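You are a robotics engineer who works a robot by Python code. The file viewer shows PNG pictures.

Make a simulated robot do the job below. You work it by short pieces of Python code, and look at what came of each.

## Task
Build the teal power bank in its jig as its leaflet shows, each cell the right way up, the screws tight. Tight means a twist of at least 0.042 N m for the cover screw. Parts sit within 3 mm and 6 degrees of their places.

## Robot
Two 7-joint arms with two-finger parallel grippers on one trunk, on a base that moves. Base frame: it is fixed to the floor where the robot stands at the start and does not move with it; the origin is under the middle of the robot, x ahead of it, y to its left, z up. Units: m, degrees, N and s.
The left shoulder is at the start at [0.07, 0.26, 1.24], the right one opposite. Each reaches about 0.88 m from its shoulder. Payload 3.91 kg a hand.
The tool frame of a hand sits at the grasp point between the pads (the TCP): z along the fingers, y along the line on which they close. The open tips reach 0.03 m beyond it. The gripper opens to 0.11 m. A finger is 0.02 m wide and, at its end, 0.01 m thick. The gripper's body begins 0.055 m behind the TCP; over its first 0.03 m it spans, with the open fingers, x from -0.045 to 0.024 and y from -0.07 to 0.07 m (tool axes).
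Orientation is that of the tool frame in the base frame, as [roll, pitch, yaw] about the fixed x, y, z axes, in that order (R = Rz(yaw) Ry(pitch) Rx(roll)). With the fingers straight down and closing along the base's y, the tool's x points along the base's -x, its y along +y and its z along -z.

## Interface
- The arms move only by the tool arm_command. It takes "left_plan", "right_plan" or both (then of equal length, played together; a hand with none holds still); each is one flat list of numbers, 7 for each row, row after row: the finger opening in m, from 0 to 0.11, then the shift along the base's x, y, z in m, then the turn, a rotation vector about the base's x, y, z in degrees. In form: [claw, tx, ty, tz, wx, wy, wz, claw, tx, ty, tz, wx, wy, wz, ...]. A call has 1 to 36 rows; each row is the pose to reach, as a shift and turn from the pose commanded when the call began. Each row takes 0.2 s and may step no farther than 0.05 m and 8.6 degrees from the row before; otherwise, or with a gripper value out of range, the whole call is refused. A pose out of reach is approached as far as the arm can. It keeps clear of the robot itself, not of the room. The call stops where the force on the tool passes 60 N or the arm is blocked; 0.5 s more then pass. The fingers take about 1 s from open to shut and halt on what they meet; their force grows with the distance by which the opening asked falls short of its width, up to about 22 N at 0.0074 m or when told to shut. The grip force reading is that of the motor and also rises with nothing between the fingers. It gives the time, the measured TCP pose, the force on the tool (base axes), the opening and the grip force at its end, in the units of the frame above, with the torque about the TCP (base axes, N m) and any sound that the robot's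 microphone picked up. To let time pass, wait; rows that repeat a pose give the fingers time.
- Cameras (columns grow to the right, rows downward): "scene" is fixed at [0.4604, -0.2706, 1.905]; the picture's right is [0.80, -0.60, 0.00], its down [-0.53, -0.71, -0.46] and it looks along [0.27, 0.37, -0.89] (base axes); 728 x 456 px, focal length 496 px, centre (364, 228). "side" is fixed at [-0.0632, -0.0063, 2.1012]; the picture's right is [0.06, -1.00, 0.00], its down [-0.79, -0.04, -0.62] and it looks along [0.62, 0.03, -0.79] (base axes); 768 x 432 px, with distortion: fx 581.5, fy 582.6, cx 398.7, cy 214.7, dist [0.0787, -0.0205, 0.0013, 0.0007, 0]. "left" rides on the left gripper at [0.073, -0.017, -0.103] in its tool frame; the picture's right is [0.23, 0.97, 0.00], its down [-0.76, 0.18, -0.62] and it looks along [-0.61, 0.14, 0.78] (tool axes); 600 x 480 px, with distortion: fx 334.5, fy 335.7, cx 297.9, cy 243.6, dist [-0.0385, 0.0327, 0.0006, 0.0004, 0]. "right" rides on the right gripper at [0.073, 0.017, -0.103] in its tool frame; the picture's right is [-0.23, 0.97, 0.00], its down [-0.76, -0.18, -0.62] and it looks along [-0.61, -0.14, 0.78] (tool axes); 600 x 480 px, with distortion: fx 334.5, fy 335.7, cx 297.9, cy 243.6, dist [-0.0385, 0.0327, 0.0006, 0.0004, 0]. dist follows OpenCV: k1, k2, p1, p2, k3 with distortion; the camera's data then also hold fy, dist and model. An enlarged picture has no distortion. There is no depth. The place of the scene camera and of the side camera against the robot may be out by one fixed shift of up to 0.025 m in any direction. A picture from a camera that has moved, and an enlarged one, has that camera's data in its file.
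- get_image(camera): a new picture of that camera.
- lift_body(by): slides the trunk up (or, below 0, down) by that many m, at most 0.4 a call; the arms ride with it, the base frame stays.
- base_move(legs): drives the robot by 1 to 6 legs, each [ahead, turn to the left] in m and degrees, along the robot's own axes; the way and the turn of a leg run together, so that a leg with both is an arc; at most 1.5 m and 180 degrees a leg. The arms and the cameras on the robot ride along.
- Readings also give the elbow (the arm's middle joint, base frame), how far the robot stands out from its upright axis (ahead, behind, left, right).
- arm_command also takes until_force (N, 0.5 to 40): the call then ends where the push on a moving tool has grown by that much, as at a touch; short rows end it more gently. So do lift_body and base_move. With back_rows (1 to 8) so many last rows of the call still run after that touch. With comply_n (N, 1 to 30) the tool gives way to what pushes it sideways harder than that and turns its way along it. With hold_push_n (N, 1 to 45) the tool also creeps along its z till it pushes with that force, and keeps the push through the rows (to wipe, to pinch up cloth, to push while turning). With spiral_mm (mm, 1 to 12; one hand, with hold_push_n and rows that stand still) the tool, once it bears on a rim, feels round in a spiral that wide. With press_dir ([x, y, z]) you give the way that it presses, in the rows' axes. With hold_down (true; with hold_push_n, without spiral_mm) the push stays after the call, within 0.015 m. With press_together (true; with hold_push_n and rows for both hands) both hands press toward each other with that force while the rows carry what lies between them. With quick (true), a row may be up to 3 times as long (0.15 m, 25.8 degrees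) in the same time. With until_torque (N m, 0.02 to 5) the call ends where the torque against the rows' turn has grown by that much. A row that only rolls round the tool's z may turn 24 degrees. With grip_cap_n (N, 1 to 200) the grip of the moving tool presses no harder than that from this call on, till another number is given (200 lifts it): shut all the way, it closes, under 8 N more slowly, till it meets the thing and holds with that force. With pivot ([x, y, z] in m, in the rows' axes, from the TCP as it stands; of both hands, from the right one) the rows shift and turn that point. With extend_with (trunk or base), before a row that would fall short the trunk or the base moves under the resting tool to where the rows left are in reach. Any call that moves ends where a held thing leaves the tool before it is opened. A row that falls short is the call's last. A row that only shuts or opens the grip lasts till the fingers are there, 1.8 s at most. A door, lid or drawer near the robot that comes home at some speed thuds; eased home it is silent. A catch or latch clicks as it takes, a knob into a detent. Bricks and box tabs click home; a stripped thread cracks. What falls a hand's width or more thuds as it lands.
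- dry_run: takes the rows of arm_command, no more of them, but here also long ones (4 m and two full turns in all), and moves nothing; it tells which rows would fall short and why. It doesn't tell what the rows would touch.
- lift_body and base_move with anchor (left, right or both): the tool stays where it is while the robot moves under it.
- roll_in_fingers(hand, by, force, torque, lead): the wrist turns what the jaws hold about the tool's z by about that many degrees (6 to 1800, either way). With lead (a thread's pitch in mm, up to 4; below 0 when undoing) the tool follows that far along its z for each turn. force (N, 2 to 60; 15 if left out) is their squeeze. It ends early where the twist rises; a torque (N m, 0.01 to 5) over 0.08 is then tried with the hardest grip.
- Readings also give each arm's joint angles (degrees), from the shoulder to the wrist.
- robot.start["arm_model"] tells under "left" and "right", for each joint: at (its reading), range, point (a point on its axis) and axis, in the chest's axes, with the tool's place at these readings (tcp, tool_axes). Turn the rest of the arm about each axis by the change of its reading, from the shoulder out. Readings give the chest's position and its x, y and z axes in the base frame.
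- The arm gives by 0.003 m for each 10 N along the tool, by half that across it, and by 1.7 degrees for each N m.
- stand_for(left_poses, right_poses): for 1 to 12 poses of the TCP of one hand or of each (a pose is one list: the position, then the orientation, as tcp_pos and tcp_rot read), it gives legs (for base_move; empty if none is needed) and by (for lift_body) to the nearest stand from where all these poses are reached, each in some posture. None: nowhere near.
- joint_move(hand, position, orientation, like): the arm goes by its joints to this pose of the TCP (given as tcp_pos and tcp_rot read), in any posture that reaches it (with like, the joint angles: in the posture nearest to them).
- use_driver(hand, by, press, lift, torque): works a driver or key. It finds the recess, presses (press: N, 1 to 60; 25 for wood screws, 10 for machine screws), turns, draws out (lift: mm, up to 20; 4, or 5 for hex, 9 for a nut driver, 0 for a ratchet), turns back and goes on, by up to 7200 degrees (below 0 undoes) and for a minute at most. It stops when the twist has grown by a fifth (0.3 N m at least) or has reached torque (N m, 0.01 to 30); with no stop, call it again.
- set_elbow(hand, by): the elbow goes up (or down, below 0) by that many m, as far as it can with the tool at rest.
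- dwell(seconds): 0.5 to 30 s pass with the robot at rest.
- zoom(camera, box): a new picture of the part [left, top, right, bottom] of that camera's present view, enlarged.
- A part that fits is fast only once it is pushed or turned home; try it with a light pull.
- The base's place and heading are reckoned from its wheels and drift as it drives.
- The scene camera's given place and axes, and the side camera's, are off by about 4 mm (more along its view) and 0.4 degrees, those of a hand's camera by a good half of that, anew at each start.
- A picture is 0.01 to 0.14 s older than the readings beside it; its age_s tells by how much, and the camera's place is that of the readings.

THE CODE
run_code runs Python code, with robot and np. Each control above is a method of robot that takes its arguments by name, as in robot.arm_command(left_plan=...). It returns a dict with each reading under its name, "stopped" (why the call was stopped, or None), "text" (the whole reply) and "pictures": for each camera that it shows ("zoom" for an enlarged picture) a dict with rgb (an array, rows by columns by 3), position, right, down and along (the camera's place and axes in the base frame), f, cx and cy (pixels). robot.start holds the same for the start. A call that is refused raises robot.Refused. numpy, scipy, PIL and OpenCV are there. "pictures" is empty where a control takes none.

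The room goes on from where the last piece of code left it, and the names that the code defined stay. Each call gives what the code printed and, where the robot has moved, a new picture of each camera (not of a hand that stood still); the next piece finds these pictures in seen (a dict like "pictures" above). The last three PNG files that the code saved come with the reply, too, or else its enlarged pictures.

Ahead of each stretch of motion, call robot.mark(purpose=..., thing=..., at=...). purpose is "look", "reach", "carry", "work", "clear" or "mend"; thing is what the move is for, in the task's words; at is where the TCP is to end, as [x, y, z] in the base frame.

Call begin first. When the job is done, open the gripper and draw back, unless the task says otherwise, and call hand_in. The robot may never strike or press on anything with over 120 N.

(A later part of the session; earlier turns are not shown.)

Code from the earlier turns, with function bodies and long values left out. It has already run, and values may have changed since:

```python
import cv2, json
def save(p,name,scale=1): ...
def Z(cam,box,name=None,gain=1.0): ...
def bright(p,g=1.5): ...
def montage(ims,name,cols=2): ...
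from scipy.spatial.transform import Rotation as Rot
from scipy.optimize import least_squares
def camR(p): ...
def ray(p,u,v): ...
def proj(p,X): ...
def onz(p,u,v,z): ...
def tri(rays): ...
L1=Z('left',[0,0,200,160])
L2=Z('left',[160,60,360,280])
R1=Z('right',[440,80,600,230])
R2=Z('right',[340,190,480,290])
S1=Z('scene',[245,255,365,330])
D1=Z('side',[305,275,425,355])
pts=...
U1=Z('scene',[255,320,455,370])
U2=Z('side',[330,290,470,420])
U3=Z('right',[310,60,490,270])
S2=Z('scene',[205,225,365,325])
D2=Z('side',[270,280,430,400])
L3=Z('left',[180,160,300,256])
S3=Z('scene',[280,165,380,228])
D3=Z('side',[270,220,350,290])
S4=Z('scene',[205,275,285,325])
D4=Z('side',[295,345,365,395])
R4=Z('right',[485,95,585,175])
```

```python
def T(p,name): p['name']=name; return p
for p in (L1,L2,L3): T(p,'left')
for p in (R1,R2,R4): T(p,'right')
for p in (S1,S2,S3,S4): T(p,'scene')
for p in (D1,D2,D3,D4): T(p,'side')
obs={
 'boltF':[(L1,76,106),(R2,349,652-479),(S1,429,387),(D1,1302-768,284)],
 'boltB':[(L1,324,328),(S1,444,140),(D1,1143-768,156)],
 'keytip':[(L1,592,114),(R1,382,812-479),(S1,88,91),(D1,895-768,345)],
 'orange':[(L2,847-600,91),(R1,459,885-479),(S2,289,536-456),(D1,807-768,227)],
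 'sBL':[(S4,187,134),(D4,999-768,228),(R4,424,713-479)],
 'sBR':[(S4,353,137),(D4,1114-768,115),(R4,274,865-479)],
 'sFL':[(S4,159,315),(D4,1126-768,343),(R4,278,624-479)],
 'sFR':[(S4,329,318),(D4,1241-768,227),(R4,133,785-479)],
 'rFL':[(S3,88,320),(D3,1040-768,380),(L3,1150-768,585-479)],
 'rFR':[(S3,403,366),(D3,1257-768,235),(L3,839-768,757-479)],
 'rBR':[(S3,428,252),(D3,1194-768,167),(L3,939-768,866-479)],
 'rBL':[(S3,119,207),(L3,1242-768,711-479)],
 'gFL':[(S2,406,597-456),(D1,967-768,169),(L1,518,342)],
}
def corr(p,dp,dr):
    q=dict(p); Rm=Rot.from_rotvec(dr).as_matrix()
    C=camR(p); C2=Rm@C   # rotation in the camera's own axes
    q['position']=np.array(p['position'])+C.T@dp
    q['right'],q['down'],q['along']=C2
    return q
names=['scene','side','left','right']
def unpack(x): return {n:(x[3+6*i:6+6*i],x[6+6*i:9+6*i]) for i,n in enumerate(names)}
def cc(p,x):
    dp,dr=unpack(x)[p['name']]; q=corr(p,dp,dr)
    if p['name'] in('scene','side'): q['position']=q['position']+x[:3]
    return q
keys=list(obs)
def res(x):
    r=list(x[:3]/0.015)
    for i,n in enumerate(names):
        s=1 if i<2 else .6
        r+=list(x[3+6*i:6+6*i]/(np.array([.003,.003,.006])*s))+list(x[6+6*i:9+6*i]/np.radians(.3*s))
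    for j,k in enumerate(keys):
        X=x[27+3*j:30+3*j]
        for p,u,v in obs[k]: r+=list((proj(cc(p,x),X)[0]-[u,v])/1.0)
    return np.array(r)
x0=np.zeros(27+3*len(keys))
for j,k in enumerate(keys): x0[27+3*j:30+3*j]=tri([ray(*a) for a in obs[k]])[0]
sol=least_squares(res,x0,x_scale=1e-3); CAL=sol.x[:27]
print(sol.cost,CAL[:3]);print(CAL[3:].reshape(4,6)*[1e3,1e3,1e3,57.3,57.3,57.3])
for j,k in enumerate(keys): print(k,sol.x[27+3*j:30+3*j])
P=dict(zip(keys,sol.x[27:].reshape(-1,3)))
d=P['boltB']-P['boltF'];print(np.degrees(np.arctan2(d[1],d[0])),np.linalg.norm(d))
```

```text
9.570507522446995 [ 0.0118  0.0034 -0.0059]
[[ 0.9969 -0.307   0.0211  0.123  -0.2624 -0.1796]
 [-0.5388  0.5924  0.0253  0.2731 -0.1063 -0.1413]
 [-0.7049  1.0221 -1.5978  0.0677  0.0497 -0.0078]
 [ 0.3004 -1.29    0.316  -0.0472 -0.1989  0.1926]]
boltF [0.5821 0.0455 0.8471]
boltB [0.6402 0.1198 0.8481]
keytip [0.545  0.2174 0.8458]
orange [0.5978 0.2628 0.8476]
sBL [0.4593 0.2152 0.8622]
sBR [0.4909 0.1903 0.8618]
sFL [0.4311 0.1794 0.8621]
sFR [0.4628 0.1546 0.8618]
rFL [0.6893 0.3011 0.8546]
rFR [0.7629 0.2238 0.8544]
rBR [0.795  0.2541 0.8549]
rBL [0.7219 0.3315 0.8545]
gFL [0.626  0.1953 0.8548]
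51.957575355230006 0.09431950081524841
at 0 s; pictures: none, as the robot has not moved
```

```python
TH=np.radians(-38.0); O=(P['boltB']+P['boltF'])/2; O[2]=0
def setB(th,o):
    global RB,O,TH
    TH=th;O=np.array(o,float);RB=Rot.from_euler('z',th).as_matrix()
setB(TH,O)
def toB(X): return (np.asarray(X)-O)@RB
def frB(b): return np.asarray(b)@RB.T+O
def ZC(cam,box):
    p=T(Z(cam,box),cam); return cc(p,CAL)
def GI(cam):
    p=T(robot.get_image(camera=cam)['pictures'][cam],cam); return cc(p,CAL)
def ortho(p,u0,u1,v0,v1,z,res=0.001,grid=None,g=1.3):
    us=np.arange(u0,u1,res); vs=np.arange(v1,v0,-res)
    UU,VV=np.meshgrid(us,vs)
    X=frB(np.stack([UU.ravel(),VV.ravel(),np.full(UU.size,z)],1))
    px=proj(p,X).astype(np.float32)
    im=cv2.remap(bright(p,g),px[:,0].reshape(UU.shape)-.5,px[:,1].reshape(UU.shape)-.5,cv2.INTER_CUBIC)
    if grid:
        ov=im.copy()
        for u in np.arange(np.ceil(u0/grid-1e-6)*grid,u1,grid):
            c=int(round((u-u0)/res)); cv2.line(ov,(c,0),(c,im.shape[0]),(255,255,0),1); cv2.putText(im,'%d'%round(u*1000),(c+2,12),0,.4,(255,0,0),1)
        for v in np.arange(np.ceil(v0/grid-1e-6)*grid,v1,grid):
            c=int(round((v1-v)/res)); cv2.line(ov,(0,c),(im.shape[1],c),(255,255,0),1); cv2.putText(im,'%d'%round(v*1000),(2,c-2),0,.4,(255,0,0),1)
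        im=cv2.addWeighted(ov,.3,im,.7,0)
    return im
sc=ZC('scene',[170,110,560,360]); sd=ZC('side',[200,130,540,400])
montage([ortho(sc,-.3,.55,-.15,.45,.843,.0008,.05),ortho(sd,-.3,.55,-.15,.45,.843,.0008,.05)],'a.png',1)
print('robot',toB([0,0,0]))
sc0=GI('scene'); sd0=GI('side')
for n,a,b in [('leaf BR',(490,141),(399,113)),('leaf BL',(270,137),(268,214)),('shelf FR',(534,146),(423,98)),('bench FR',(515,337),(503,226))]:
    X,e=tri([ray(sc0,*a),ray(sd0,*b)]);print(n,toB(X),e)
```

```text
robot [-0.4307 -0.4413  0.    ]
leaf BR [0.3461 0.2342 1.1136] [np.float64(0.0006739696400036079), np.float64(0.0006739696400035574)]
leaf BL [-0.081   0.2274  1.1269] [np.float64(0.00013282522664095954), np.float64(0.00013282522664100812)]
shelf FR [0.4332 0.2288 1.1071] [np.float64(0.0003684914305134131), np.float64(0.0003684914305134657)]
bench FR [ 0.4384 -0.0679  0.8157] [np.float64(0.004293622689249438), np.float64(0.004293622689249289)]
at 0 s; pictures: a.png
```

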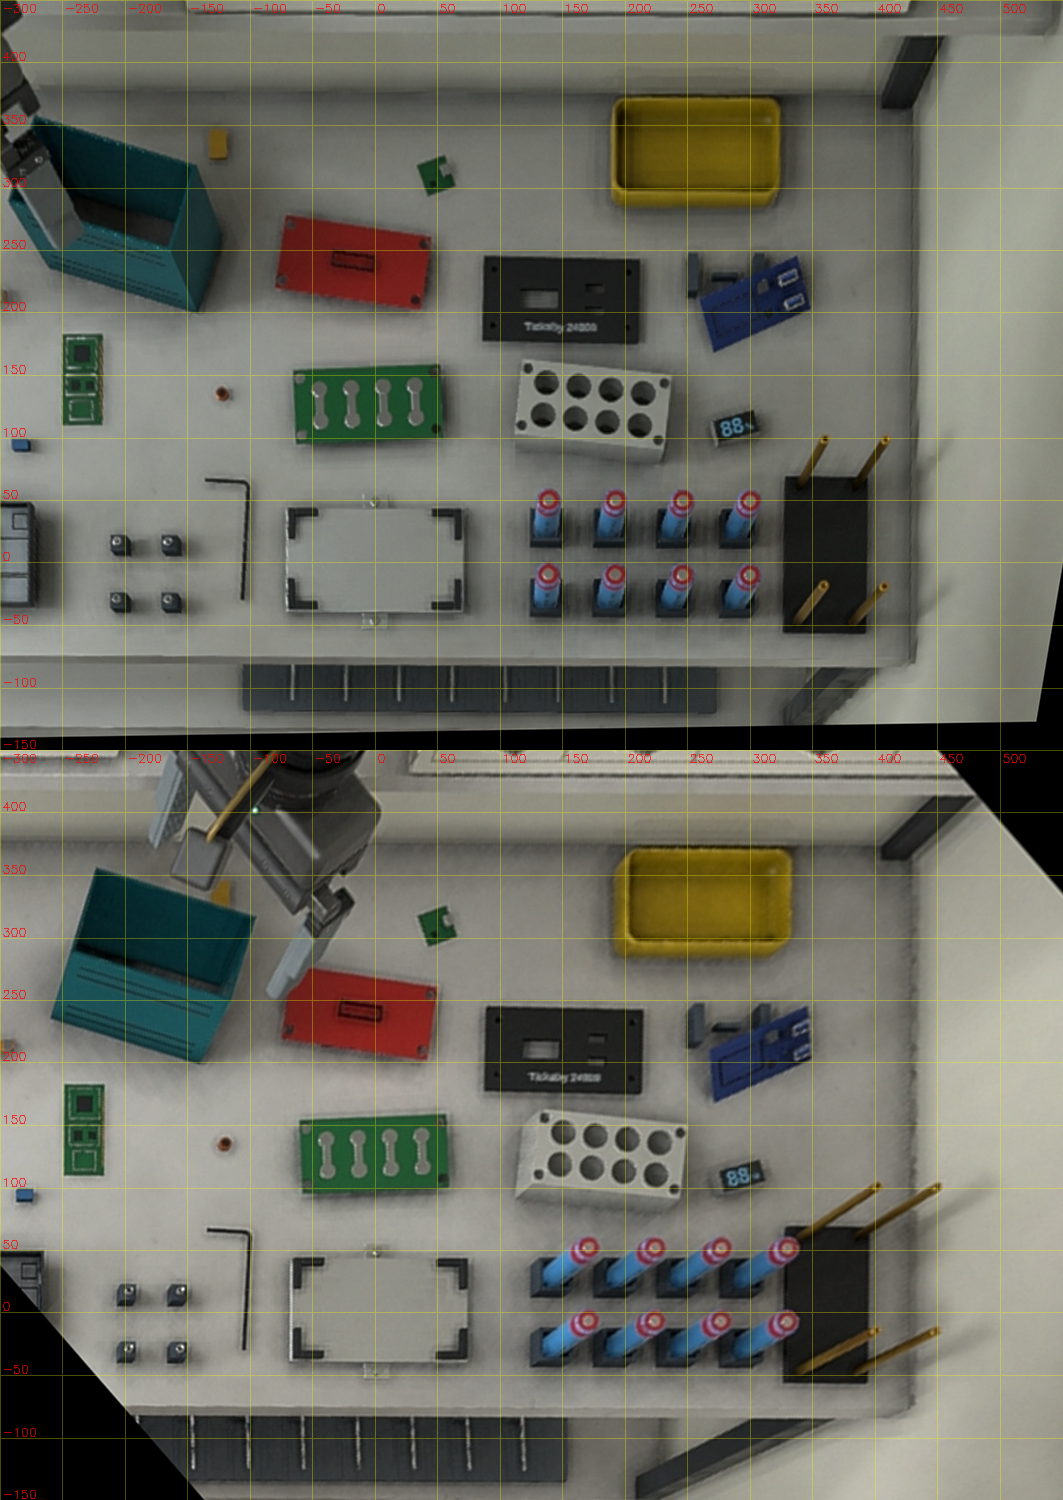

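```python
A1=ZC('scene',[460,75,570,175]);A2=ZC('side',[365,70,455,170]);A3=ZC('scene',[60,30,290,220]);A4=ZC('side',[130,140,330,310])
montage([bright(p,1.6) for p in (A1,A2,A3,A4)],'a.png')
A5=ZC('side',[420,270,660,432]);A6=ZC('left',[280,60,600,400]); A7=ZC('scene',[0,330,480,456]);A8=ZC('right',[0,0,330,260])
montage([bright(p,1.6) for p in (A5,A6,A7,A8)],'b.png')
```

```text
at 0 s; pictures: a.png, b.png
```

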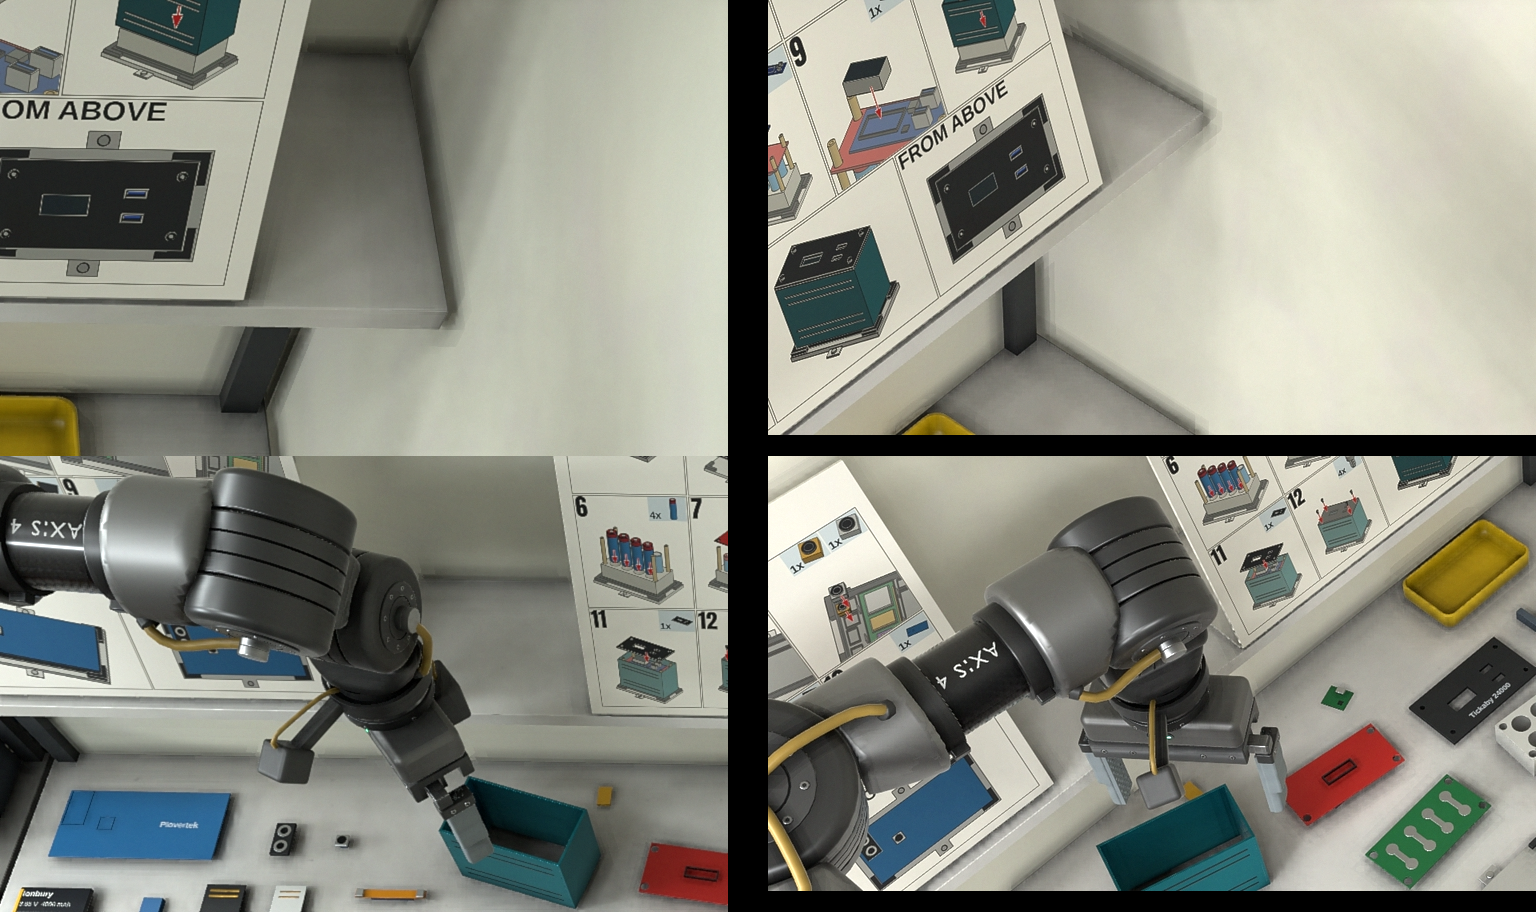

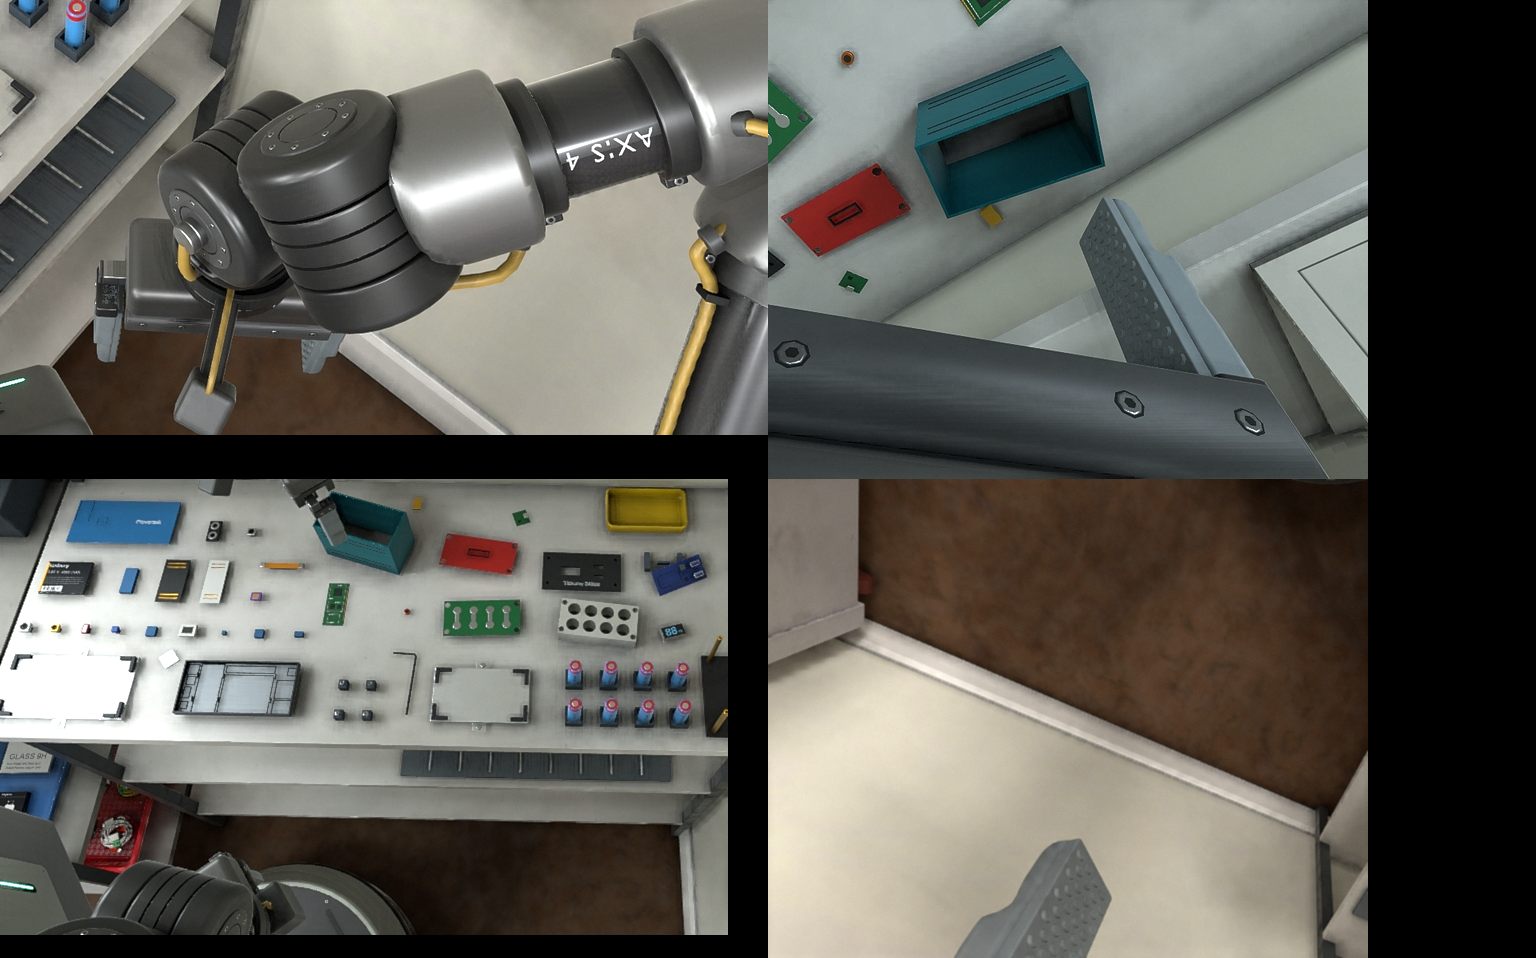

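```python
def TR(*a):
    X,e=tri([ray(*x) for x in a]); return toB(X),np.round(np.array(e)*1e3,1)
print('shelf top FR',TR((A1,447,311),(A2,1208-768,110)))
print('shelf bot FR',TR((A1,441,328),(A2,1203-768,127)))
print('leaf BR',TR((A1,243,299),(A2,1103-768,183)))
print('leaf BL',TR((A3,592,715-456),(A4,1243-768,649-456)))
print('post base',TR((A1,258,412),(A2,1018-768,355)))
print('wall/bench corner',toB(onz(A1,267,402,.842)),toB(onz(A2,1038-768,336,.842)))
for uv in [(863-768,618-479),(1100-768,716-479),(1315-768,812-479),(863-768,603-479),(858-768,482-479)]: print('floor',toB(onz(A8,*uv,0.0)))
print('cam box L',TR((A3,283,760-456),(A4,1158-768,790-456)), toB(robot.start['pictures']['left']['position']))
AM=robot.start['arm_model']
def FK(side,q):
    m=AM[side]; Rm=np.eye(3); t=np.zeros(3); pts=[];axs=[]
    for i in range(7):
        p=np.array(m['point'][i]); a=np.array(m['axis'][i]);a=a/np.linalg.norm(a)
        pts.append(Rm@p+t); axs.append(Rm@a)
        Ri=Rot.from_rotvec(a*np.radians(q[i]-m['at'][i])).as_matrix()
        t=Rm@(p-Ri@p)+t; Rm=Rm@Ri
    return Rm@np.array(m['tcp'])+t, Rm@np.array(m['tool_axes']).T, np.array(pts), np.array(axs)
for s in('left','right'):
    p,Rm,pts,axs=FK(s,[0]*7); print(s,p,'\n',Rm,'\n',np.hstack([pts,axs]))
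```

```text
shelf top FR (array([0.4263, 0.2242, 1.1225]), array([0.2, 0.2]))
shelf bot FR (array([0.4307, 0.2304, 1.1029]), array([0.2, 0.2]))
leaf BR (array([0.341 , 0.2298, 1.1216]), array([0.1, 0.1]))
leaf BL (array([-0.0824,  0.2304,  1.1205]), array([0.4, 0.4]))
post base (array([0.44  , 0.3959, 0.7945]), array([0.7, 0.7]))
wall/bench corner [0.4316 0.371  0.842 ] [0.4288 0.365  0.842 ]
floor [ 0.4114 -1.0432  0.    ]
floor [ 0.4067 -0.5794  0.    ]
floor [ 0.4185 -0.0591  0.    ]
floor [ 0.3824 -1.0435  0.    ]
floor [ 0.1784 -1.0528  0.    ]
cam box L (array([-0.25  ,  0.0897,  1.2511]), array([0.9, 0.9])) [-0.2463  0.0943  1.2422]
left [ 0.07    0.26   -0.8779] 
 [[-1.      0.0001  0.0003]
 [ 0.0001  1.      0.0001]
 [-0.0003  0.0001 -1.    ]] 
 [[ 0.0698  0.1877  0.0001  0.     -1.     -0.0001]
 [ 0.0698  0.26    0.0001  1.     -0.      0.0001]
 [ 0.0698  0.2601 -0.1135 -0.0002 -0.0001  1.    ]
 [ 0.1009  0.2601 -0.3783 -0.     -1.     -0.0001]
 [ 0.07    0.2601 -0.6104  1.     -0.      0.0002]
 [ 0.07    0.2601 -0.6879 -0.     -1.     -0.0001]
 [ 0.07    0.2601 -0.7429 -0.0003 -0.0001  1.    ]]
right [ 0.0701 -0.26   -0.878 ] 
 [[-1.      0.0001  0.0003]
 [ 0.0001  1.      0.0002]
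 [-0.0003  0.0002 -1.    ]] 
 [[ 0.0698 -0.1879  0.0001  0.     -1.     -0.0001]
 [ 0.0698 -0.2603  0.0001 -1.      0.     -0.0002]
 [ 0.0698 -0.2602 -0.1134  0.0002  0.0002 -1.    ]
 [ 0.1009 -0.2601 -0.3783  0.     -1.     -0.0003]
 [ 0.07   -0.2601 -0.6104 -1.      0.     -0.0003]
 [ 0.07   -0.2601 -0.688  -0.     -1.     -0.0003]
 [ 0.0701 -0.2601 -0.743   0.0003  0.0002 -1.    ]]
at 0 s; pictures: none, as the robot has not moved
```

```python
def ZA(cam,b,mag=6,base=None):
    p0=base if base is not None else GI(cam)
    H,W=p0['rgb'].shape[:2]
    c=proj(p0,frB(b))[0]; w,h=W/mag,H/mag
    l=min(max(c[0]-w/2,0),W-w); t=min(max(c[1]-h/2,0),H-h)
    return ZC(cam,[float(l),float(t),float(l+w),float(t+h)])
B1=ZA('scene',[.359,.007,.885],5.5,sc0);B2=ZA('side',[.359,.007,.885],6,sd0)
B3=ZA('scene',[.29,.205,.85],9,sc0);B4=ZA('side',[.29,.205,.85],10,sd0)
montage([bright(p,1.7) for p in (B1,B2,B3,B4)],'a.png')
B5=ZA('scene',[.17,.12,.86],8,sc0);B6=ZA('side',[.17,.12,.86],8,sd0)
B7=ZA('scene',[.15,.21,.845],8,sc0);B8=ZA('side',[.15,.21,.845],8,sd0)
montage([bright(p,1.4) for p in (B5,B6,B7,B8)],'b.png')
B9=ZA('scene',[.21,0,.88],6,sc0);B10=ZA('side',[.21,0,.88],5.5,sd0)
B11=ZA('scene',[-.195,.25,.89],6,sc0);B12=ZA('side',[-.195,.25,.89],6,sd0)
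montage([bright(p,1.4) for p in (B9,B10,B11,B12)],'c.png')
```

```text
at 0 s; pictures: a.png, b.png, c.png
```

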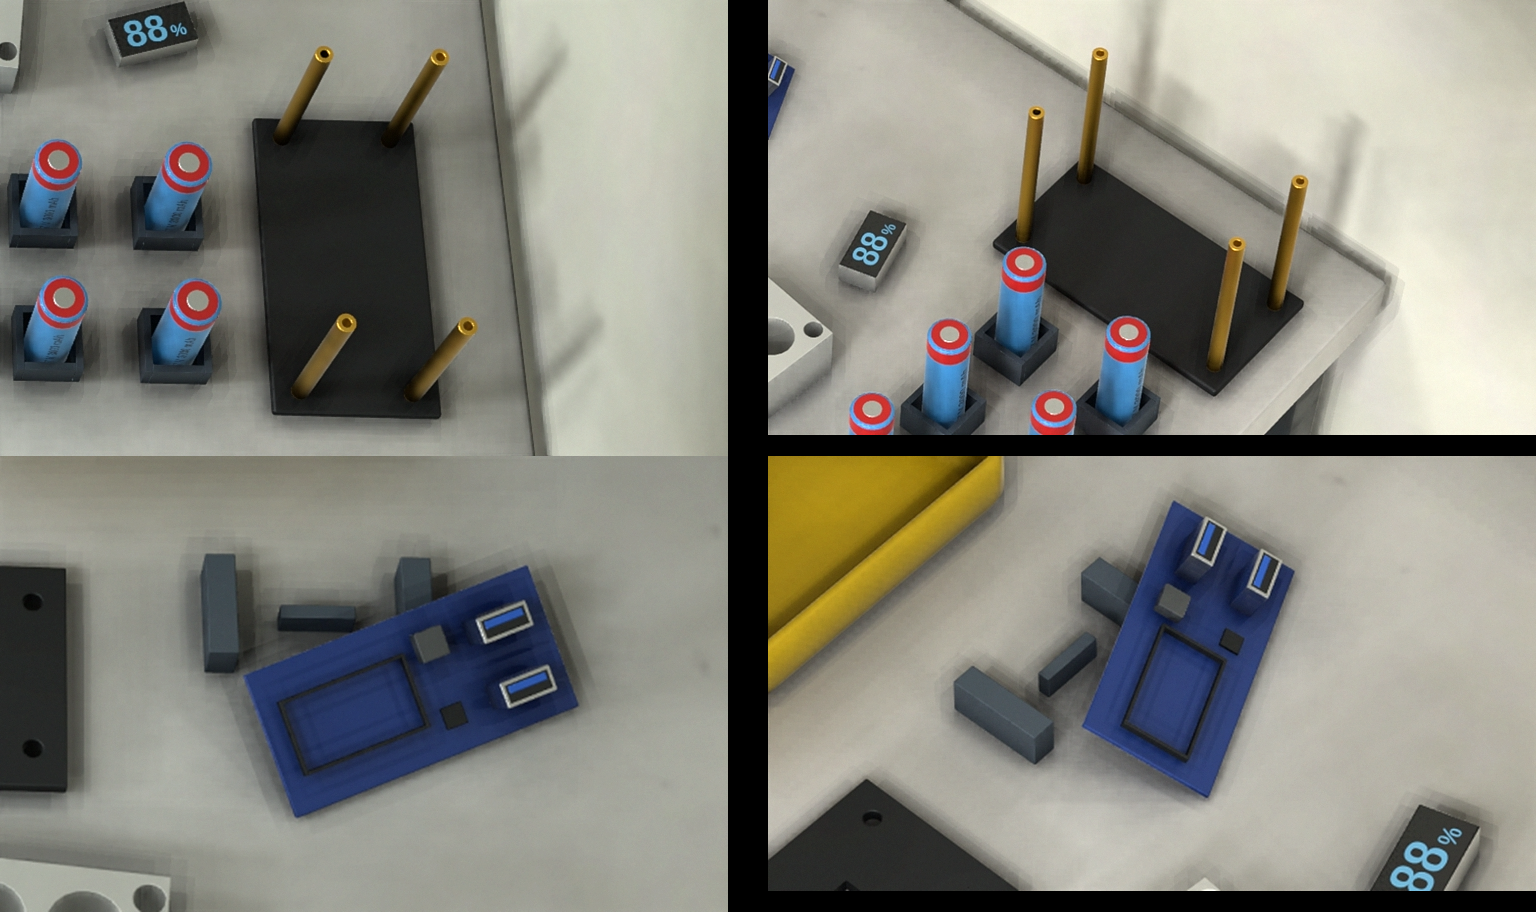

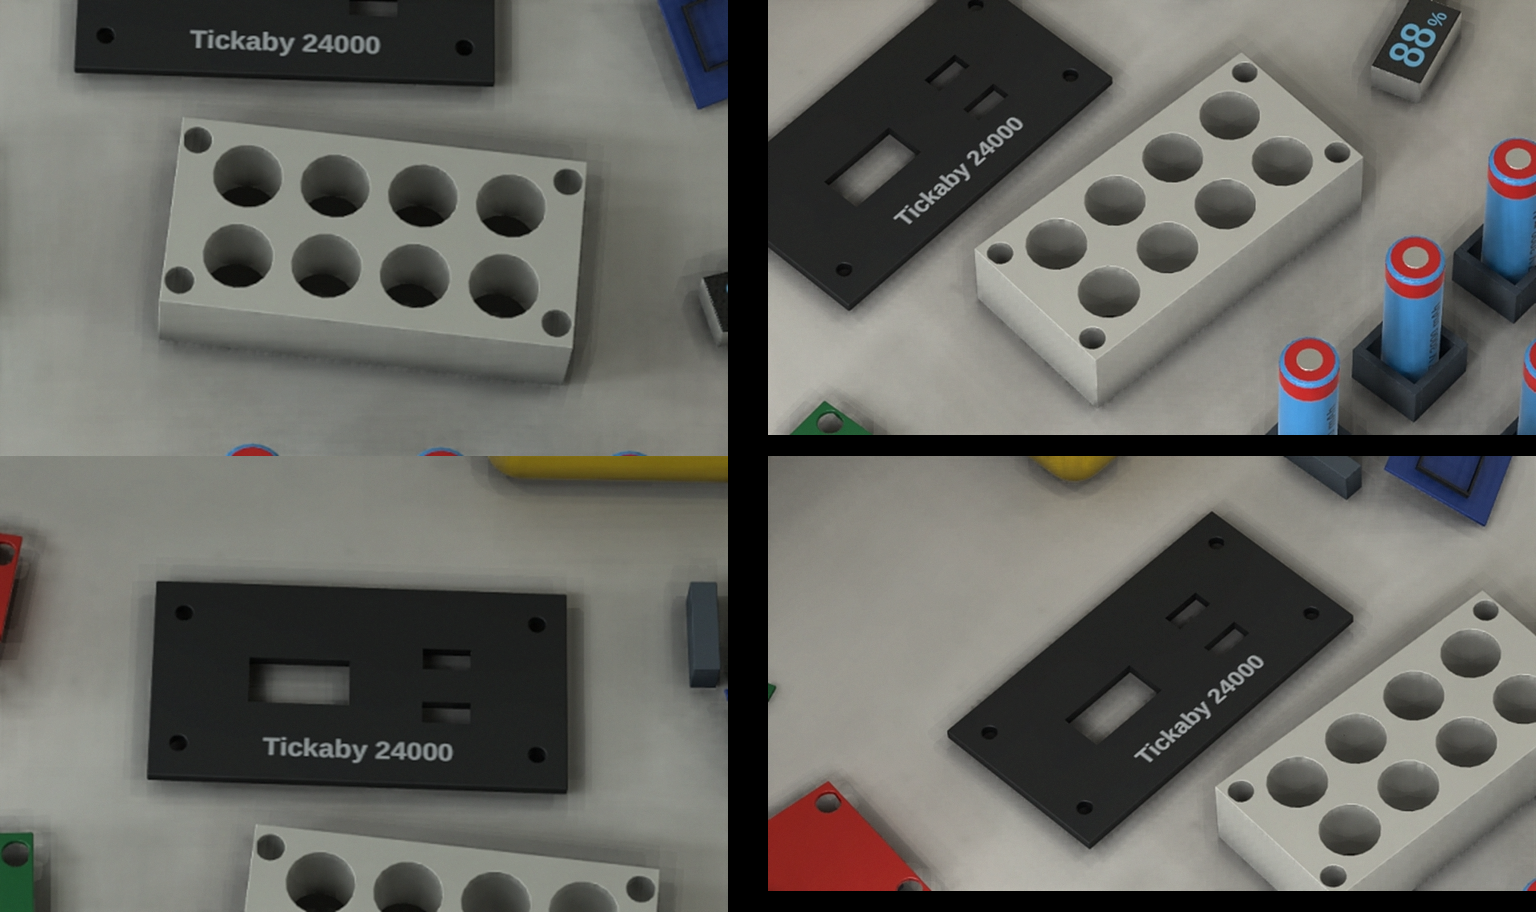

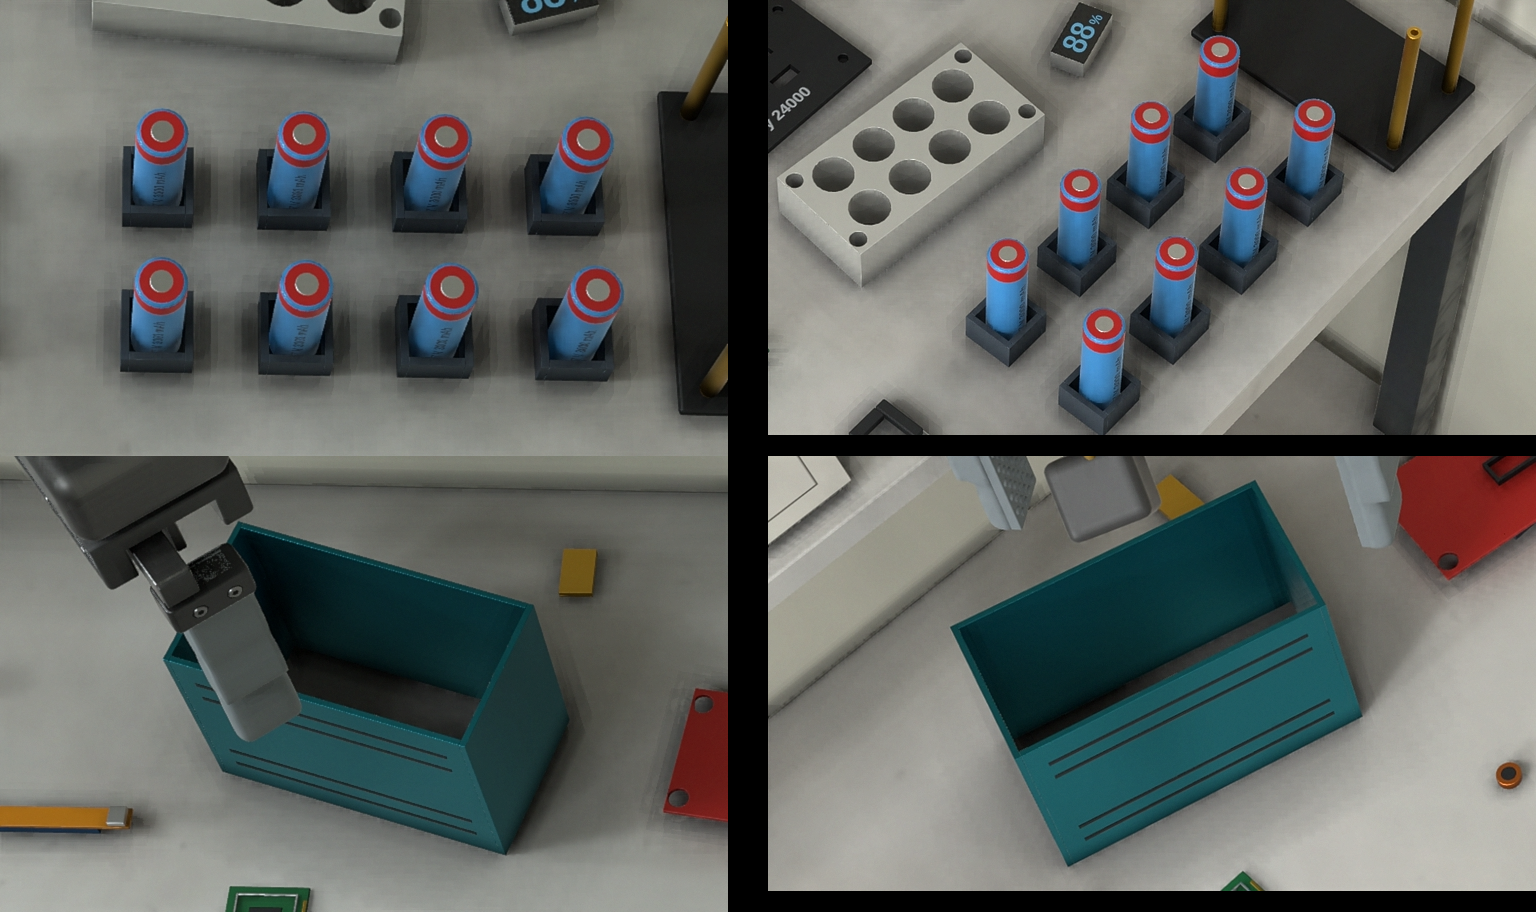

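```python
obs.update({
 'pBL':[(B1,324,54),(B2,1036-768,112)],'pBR':[(B1,440,57),(B2,1100-768,53)],'pFL':[(B1,346,322),(B2,1237-768,243)],'pFR':[(B1,468,326),(B2,1299-768,181)],
 'bBL':[(B3,244,677-456),(B4,1083-768,726-456)],'bBR':[(B3,528,566-456),(B4,1174-768,501-456)],'bFR':[(B3,578,705-456),(B4,1295-768,569-456)],'bFL':[(B3,296,816-456),(B4,1208-768,795-456)],
 'usbB':[(B3,504,621-456),(B4,1209-768,542-456)],'usbF':[(B3,528,686-456),(B4,1264-768,574-456)],
 'hBL':[(B5,197.5,140),(B6,999.5-768,253)],'hBR':[(B5,567.5,181.5),(B6,1244.5-768,72)],'hFR':[(B5,556,323.5),(B6,1337.5-768,152)],'hFL':[(B5,179,280),(B6,1092.5-768,338)],
 'hc0':[(B5,247.5,176),(B6,1056-768,243.5)],'hc3':[(B5,510.5,206),(B6,1229.5-768,115)],'hc4':[(B5,238,255.5),(B6,1109-768,291.5)],'hc7':[(B5,503.5,286),(B6,1282.5-768,161)],
 'hcorT':[(B5,160,302),(B6,1097-768,359)],'hcorB':[(B5,159,339),(B6,1096.5-768,404)],
 'cBL':[(B7,184,612.5-456),(B8,989.5-768,732.5-456)],'cBR':[(B7,537,624.5-456),(B8,1216.5-768,542.5-456)],'cFR':[(B7,537,755-456),(B8,1311.5-768,613-456)],'cFL':[(B7,178,743-456),(B8,1084.5-768,807.5-456)],
 'c0':[(B9,162,131),(B10,1007.5-768,252)],'c1':[(B9,304,134),(B10,1081-768,182.5)],'c2':[(B9,446.5,137),(B10,1151-768,115)],'c3':[(B9,588.5,139.5),(B10,1220-768,50)],
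 'c4':[(B9,161.5,281),(B10,1104-768,323.5)],'c5':[(B9,307,284),(B10,1176.5-768,251)],'c6':[(B9,452.5,287),(B10,1246.5-768,181)],'c7':[(B9,598,290),(B10,1314.5-768,113)],
 'shFL':[(B11,163,658-456),(B12,1016-768,757-456)],'shFR':[(B11,467,746-456),(B12,1325-768,605-456)],'shBR':[(B11,534,604-456),(B12,1255-768,481-456)],'shBL':[(B11,240,522-456),(B12,951-768,628-456)],
 'shFLb':[(B11,222,771-456),(B12,1068-768,866-456)],'shFRb':[(B11,506,854-456),(B12,1362-768,716-456)],
})
for k in list(obs)[13:]: print(k,*TR(*obs[k]))
print('plate',[toB(onz(B1,*a,.846)) for a in [(253,119),(413,123),(441,413),(272,410)]])
print('cover',[toB(onz(B7,*a,.847)) for a in [(157,581-456),(567,595-456),(567,788-456),(148,774-456)]])
print('holder',[toB(onz(B5,*a,.872)) for a in [(183,118),(587,162),(573,348),(160,302)]])
```

```text
pBL [0.3376 0.059  0.9357] [0.1 0.1]
pBR [0.382  0.0584 0.9359] [0.2 0.2]
pFL [ 0.3362 -0.048   0.9364] [0. 0.]
pFR [ 0.3811 -0.0481  0.9351] [0.3 0.3]
bBL [0.2563 0.2001 0.8623] [0.1 0.1]
bBR [0.3339 0.2352 0.8618] [0. 0.]
bFR [0.3476 0.2019 0.8457] [0.1 0.1]
bFL [0.2706 0.1675 0.8455] [0. 0.]
usbB [0.3249 0.2145 0.868 ] [0.2 0.2]
usbF [0.3317 0.2    0.8593] [0.1 0.1]
hBL [0.1217 0.1418 0.8716] [0.1 0.1]
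hBR [0.2278 0.1303 0.8717] [0.1 0.1]
hFR [0.223  0.086  0.8717] [0.1 0.1]
hFL [0.1167 0.0973 0.8721] [0. 0.]
hc0 [0.1361 0.1305 0.872 ] [0.1 0.1]
hc3 [0.2112 0.1223 0.8717] [0.1 0.1]
hc4 [0.1334 0.1053 0.872 ] [0.1 0.1]
hc7 [0.2085 0.0972 0.8717] [0.1 0.1]
hcorT [0.1114 0.0904 0.8728] [0.2 0.2]
hcorB [0.1114 0.091  0.8458] [0.6 0.6]
cBL [0.0952 0.2308 0.8504] [0.1 0.1]
cBR [0.2022 0.2287 0.8499] [0. 0.]
cFR [0.2011 0.1842 0.85  ] [0. 0.]
cFL [0.0942 0.1864 0.8503] [0.1 0.1]
c0 [0.1363 0.0243 0.9111] [0.3 0.3]
c1 [0.1866 0.024  0.9107] [0.2 0.2]
c2 [0.2373 0.0243 0.9092] [0.3 0.3]
c3 [0.2878 0.0241 0.9086] [0. 0.]
c4 [ 0.1362 -0.0309  0.9099] [0.2 0.2]
c5 [ 0.1866 -0.031   0.9095] [0.2 0.2]
c6 [ 0.2371 -0.0311  0.909 ] [0.3 0.3]
c7 [ 0.2875 -0.0313  0.9089] [0.3 0.3]
shFL [-0.2598  0.2337  0.9336] [0. 0.]
shFR [-0.1409  0.199   0.9299] [0.2 0.2]
shBR [-0.1219  0.2615  0.9312] [0.4 0.4]
shBL [-0.2408  0.2981  0.9306] [0.2 0.2]
shFLb [-0.2606  0.2344  0.8459] [0.1 0.1]
shFRb [-0.1413  0.1984  0.8449] [0.2 0.2]
plate [array([0.327 , 0.0681, 0.846 ]), array([0.3932, 0.0674, 0.846 ]), array([ 0.3918, -0.0553,  0.846 ]), array([ 0.3253, -0.0552,  0.846 ])]
cover [array([0.0868, 0.2437, 0.847 ]), array([0.2118, 0.2408, 0.847 ]), array([0.2101, 0.1748, 0.847 ]), array([0.0854, 0.1774, 0.847 ])]
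holder [array([0.1174, 0.1485, 0.872 ]), array([0.2336, 0.1363, 0.872 ]), array([0.2275, 0.0783, 0.872 ]), array([0.1114, 0.0905, 0.872 ])]
at 0 s; pictures: none, as the robot has not moved
```

```python
ZT=0.8445
def Rtool(psi,lean=0,tilt=0):
    # bench frame; psi = direction of tool x (camera side); lean about tool y (+: wrist toward camera side)
    c,s=np.cos(np.radians(psi)),np.sin(np.radians(psi))
    x=np.array([c,s,0.]);z=np.array([0,0,-1.]);y=np.cross(z,x)
    R0=np.stack([x,y,z],1)
    return R0@Rot.from_euler('y',-lean,degrees=True).as_matrix()@Rot.from_euler('x',tilt,degrees=True).as_matrix()
LIM={s:np.array(AM[s]['range']) for s in AM}
def ik(side,p,Rd,q0,swq=None,it=60):
    q=np.array(q0,float)
    for _ in range(it):
        t,Rm,pts,axs=FK(side,q)
        e=np.r_[p-t,0.2*Rot.from_matrix(Rd@Rm.T).as_rotvec()]
        if np.linalg.norm(e)<2e-4: return q,True
        J=np.vstack([np.cross(axs,t-pts).T,0.2*axs.T])
        w=np.ones(7)
        for k in range(2):
            Jw=J*w
            dq=np.degrees(w*(Jw.T@np.linalg.solve(Jw@Jw.T+1e-4*np.eye(6),e)))
            hit=((q>=LIM[side][:,1]-1.01)&(dq>0))|((q<=LIM[side][:,0]+1.01)&(dq<0))
            if not hit.any(): break
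            w=w*~hit
        dq*=min(1,20/max(np.abs(dq).max(),1e-9))
        q=np.clip(q+dq,LIM[side][:,0]+1,LIM[side][:,1]-1)
    return q,False
def spheres(side,q):
    t,Rm,p,a=FK(side,q); S=[];N=[]
    def add(n,c,r): S.append(np.r_[c,r]);N.append(n)
    for f in np.linspace(0.2,1,5): add('upper',p[1]+(p[3]-p[1])*f,.055)
    for d in(-.03,.03): add('elbow',p[3]+a[3]*d,.06)
    for f in np.linspace(0,.8,5): add('fore',p[3]+(p[4]-p[3])*f,.042)
    for d in(-.025,0,.025): add('j5',p[4]+a[4]*d,.043); add('j6',p[5]+a[5]*d*.8,.04)
    add('j7',t-Rm[:,2]*.135,.04)
    for y in(-.048,0,.048):
        for x in(-.025,.004): add('body',t+Rm@[x,y,-.075],.023)
    add('motor',t+Rm@[-.045,0,-.115],.028)
    add('cam',t+Rm@[.08,.017*(1 if side=='right' else -1),-.112],.022)
    return np.array(S),N
def boxd(P,lo,hi):
    d=np.maximum(np.maximum(lo-P,P-hi),0); ins=np.minimum(np.max(np.maximum(lo-P,P-hi),1),0)
    return np.linalg.norm(d,axis=1)+ins
def envd(P):
    return {'wall':.432-P[:,0],'shelf':boxd(P,np.array([-1,.226,1.10]),np.array([.5,.5,1.6])),'bench':boxd(P,np.array([-1,-.078,0]),np.array([.5,.5,ZT]))}
def clear(side,q,Rc,pc):
    S,N=spheres(side,q); Pw=S[:,:3]@Rc.T+pc; best=(9,'')
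    for k,d in envd(Pw).items():
        d=d-S[:,3];i=np.argmin(d)
        if d[i]<best[0]: best=(float(d[i]),k+':'+N[i])
    return best
rng=np.random.default_rng(0)
def family(side,pB,RtB,Rc,pc,n=10):
    p=Rc.T@(np.array(pB)-pc);Rd=Rc.T@RtB;out=[]
    sg=1 if side=='left' else -1
    seeds=[[j1,j2,j3,90,0,40,j7] for j1,j2,j3 in [(120,35,-115),(90,50,-90),(60,60,-60),(30,40,-30),(10,20,0)] for j7 in (-90,90)]
    for s in seeds:
        q,ok=ik(side,p,Rd,s)
        if ok: out.append(q)
    return out
def chest(u,v,hd,z): return Rot.from_euler('z',hd,degrees=True).as_matrix(),np.array([u,v,z])
KEY=[('plate','right',[.359,.006,.876],Rtool(-90)),('jigR0','right',[0,0,.88],Rtool(0)),('jigR180','right',[0,0,.88],Rtool(180)),
('holder','right',[.172,.114,.88],Rtool(-6)),('cell7','right',[.288,-.031,.925],Rtool(-90)),
('blue','right',[.307,.19,.877],Rtool(-66,24)),('cover','right',[.16,.208,.872],Rtool(-1,25)),('cover2','right',[.16,.208,.872],Rtool(179,-25)),
('shellR','right',[-.17,.242,.925],Rtool(164,-50)),('shellL','left',[-.21,.254,.925],Rtool(-16,-50)),
('green','left',[-.005,.127,.878],Rtool(180)),('red','left',[-.03,.24,.875],Rtool(172,30)),('redR','right',[-.0,.236,.875],Rtool(-8,30)),('screw','left',[-.2,-.032,.888],Rtool(-90)),('jigL','left',[0,0,1.0],Rtool(180))]
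import time
for st in [(-.1,-.42,90,1.24),(-.1,-.42,90,1.1)]:
    t0=time.time();print(st);Rc,pc=chest(*st)
    for n,s,p,Rt in KEY:
        F=family(s,p,Rt,Rc,pc); C=[clear(s,q,Rc,pc) for q in F]
        if F:
            i=int(np.argmax([c[0] for c in C]));print(n,len(F),'best %.3f %s'%C[i],np.round(F[i]),'worst %.3f %s'%min(C))
        else: print(n,'none')
    print(time.time()-t0)
print(robot.dry_run(right_plan=[0.11,0.2,0,-0.1,0,0,0])['text'])
```

```text
(-0.1, -0.42, 90, 1.24)
plate 5 best -0.112 wall:elbow [ 110.   58. -145.  109.  -51.   -2.  136.] worst -0.124 wall:elbow
jigR0 6 best 0.088 bench:body [ 109.   -1. -142.  115.  -35.   -2.  106.] worst 0.087 bench:body
jigR180 6 best 0.088 bench:body [ 109.   -1. -142.  115.  -35.   -2.  -74.] worst 0.087 bench:body
holder 8 best 0.058 shelf:j5 [ 107.   23. -146.   98.  -40.    9.   77.] worst 0.016 wall:elbow
cell7 5 best -0.095 wall:elbow [ 118.   53. -145.  127.  -54.   -5.  154.] worst -0.114 wall:elbow
blue 7 best 0.036 wall:j6 [  35.   -3.   38.   89.   -9. -103.  -49.] worst -0.080 wall:elbow
cover 9 best -0.002 shelf:j5 [  98.   26. -145.   71.  -17.   35.   64.] worst -0.030 shelf:j5
cover2 6 best -0.001 shelf:j5 [  98.   26. -146.   71.  -16.   35. -115.] worst -0.020 shelf:j5
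shellR 10 best 0.017 shelf:j6 [ 48. -21.  23.  50. -65. -70. 167.] worst -0.014 shelf:j5
shellL 6 best -0.002 shelf:j6 [  74.    6. -139.   12.   43.   82.  -75.] worst -0.058 shelf:j5
green none
red 9 best 0.004 shelf:j5 [ 63. -19.  15.  16. -34. -75. -55.] worst -0.031 shelf:j5
redR 9 best 0.019 shelf:j6 [  51.  -15.   42.   49.  -71. -101.  -29.] worst -0.041 shelf:j5
screw 4 best 0.096 bench:body [ 105.    4. -132.  121.  -47.   -7. -160.] worst 0.096 bench:body
jigL 6 best 0.157 shelf:body [ 118.  -19. -120.   94.  -49.   23.  115.] worst 0.156 shelf:elbow
1.2300760746002197
(-0.1, -0.42, 90, 1.1)
plate 5 best -0.074 wall:elbow [-37. 135.   8. 118. -42.  15. 143.] worst -0.129 wall:elbow
jigR0 7 best 0.088 bench:body [101.  16. -95. 121. -83.   8. 105.] worst 0.087 bench:body
jigR180 6 best 0.088 bench:body [ 134.   -3. -146.  123.  -22.   14.  -68.] worst 0.087 bench:body
holder 8 best 0.055 wall:elbow [ 125.   23. -146.  105.  -44.   22.   80.] worst 0.010 wall:elbow
cell7 5 best -0.053 wall:elbow [-29. 139.  15. 132. -45.  16. 158.] worst -0.113 wall:elbow
blue 6 best -0.074 wall:elbow [ 122.   48. -143.   95.  -37.    9.  114.] worst -0.090 wall:elbow
cover 9 best 0.007 shelf:j5 [ 115.   28. -146.   80.  -24.   41.   68.] worst -0.024 shelf:j5
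cover2 6 best 0.007 shelf:j5 [ 115.   28. -146.   80.  -23.   41. -112.] worst -0.022 shelf:j5
shellR 7 best -0.001 shelf:j5 [ 104.    8. -122.   74.  -11.   18.  -78.] worst -0.020 shelf:j5
shellL 6 best 0.001 shelf:j6 [  91.   10. -145.   27.   63.   77.  -49.] worst -0.062 shelf:j5
green 7 best 0.064 shelf:j6 [ 113.  -22. -129.   64.  -54.   39.   91.] worst 0.058 shelf:j6
red 8 best -0.031 shelf:j5 [ 102.   -9. -136.   48.  -18.   51.   85.] worst -0.043 shelf:j5
redR 9 best -0.012 shelf:j5 [ 110.   15. -137.   76.  -19.   34.   88.] worst -0.044 shelf:j5
screw 4 best 0.096 bench:body [ 120.   11. -117.  129.  -56.   11. -156.] worst 0.095 bench:body
jigL 7 best 0.157 shelf:body [ 128.  -14. -105.   90.  -65.   36.  108.] worst 0.157 shelf:body
1.1091816425323486
every row is in reach
at 0 s; pictures: scene, side
```

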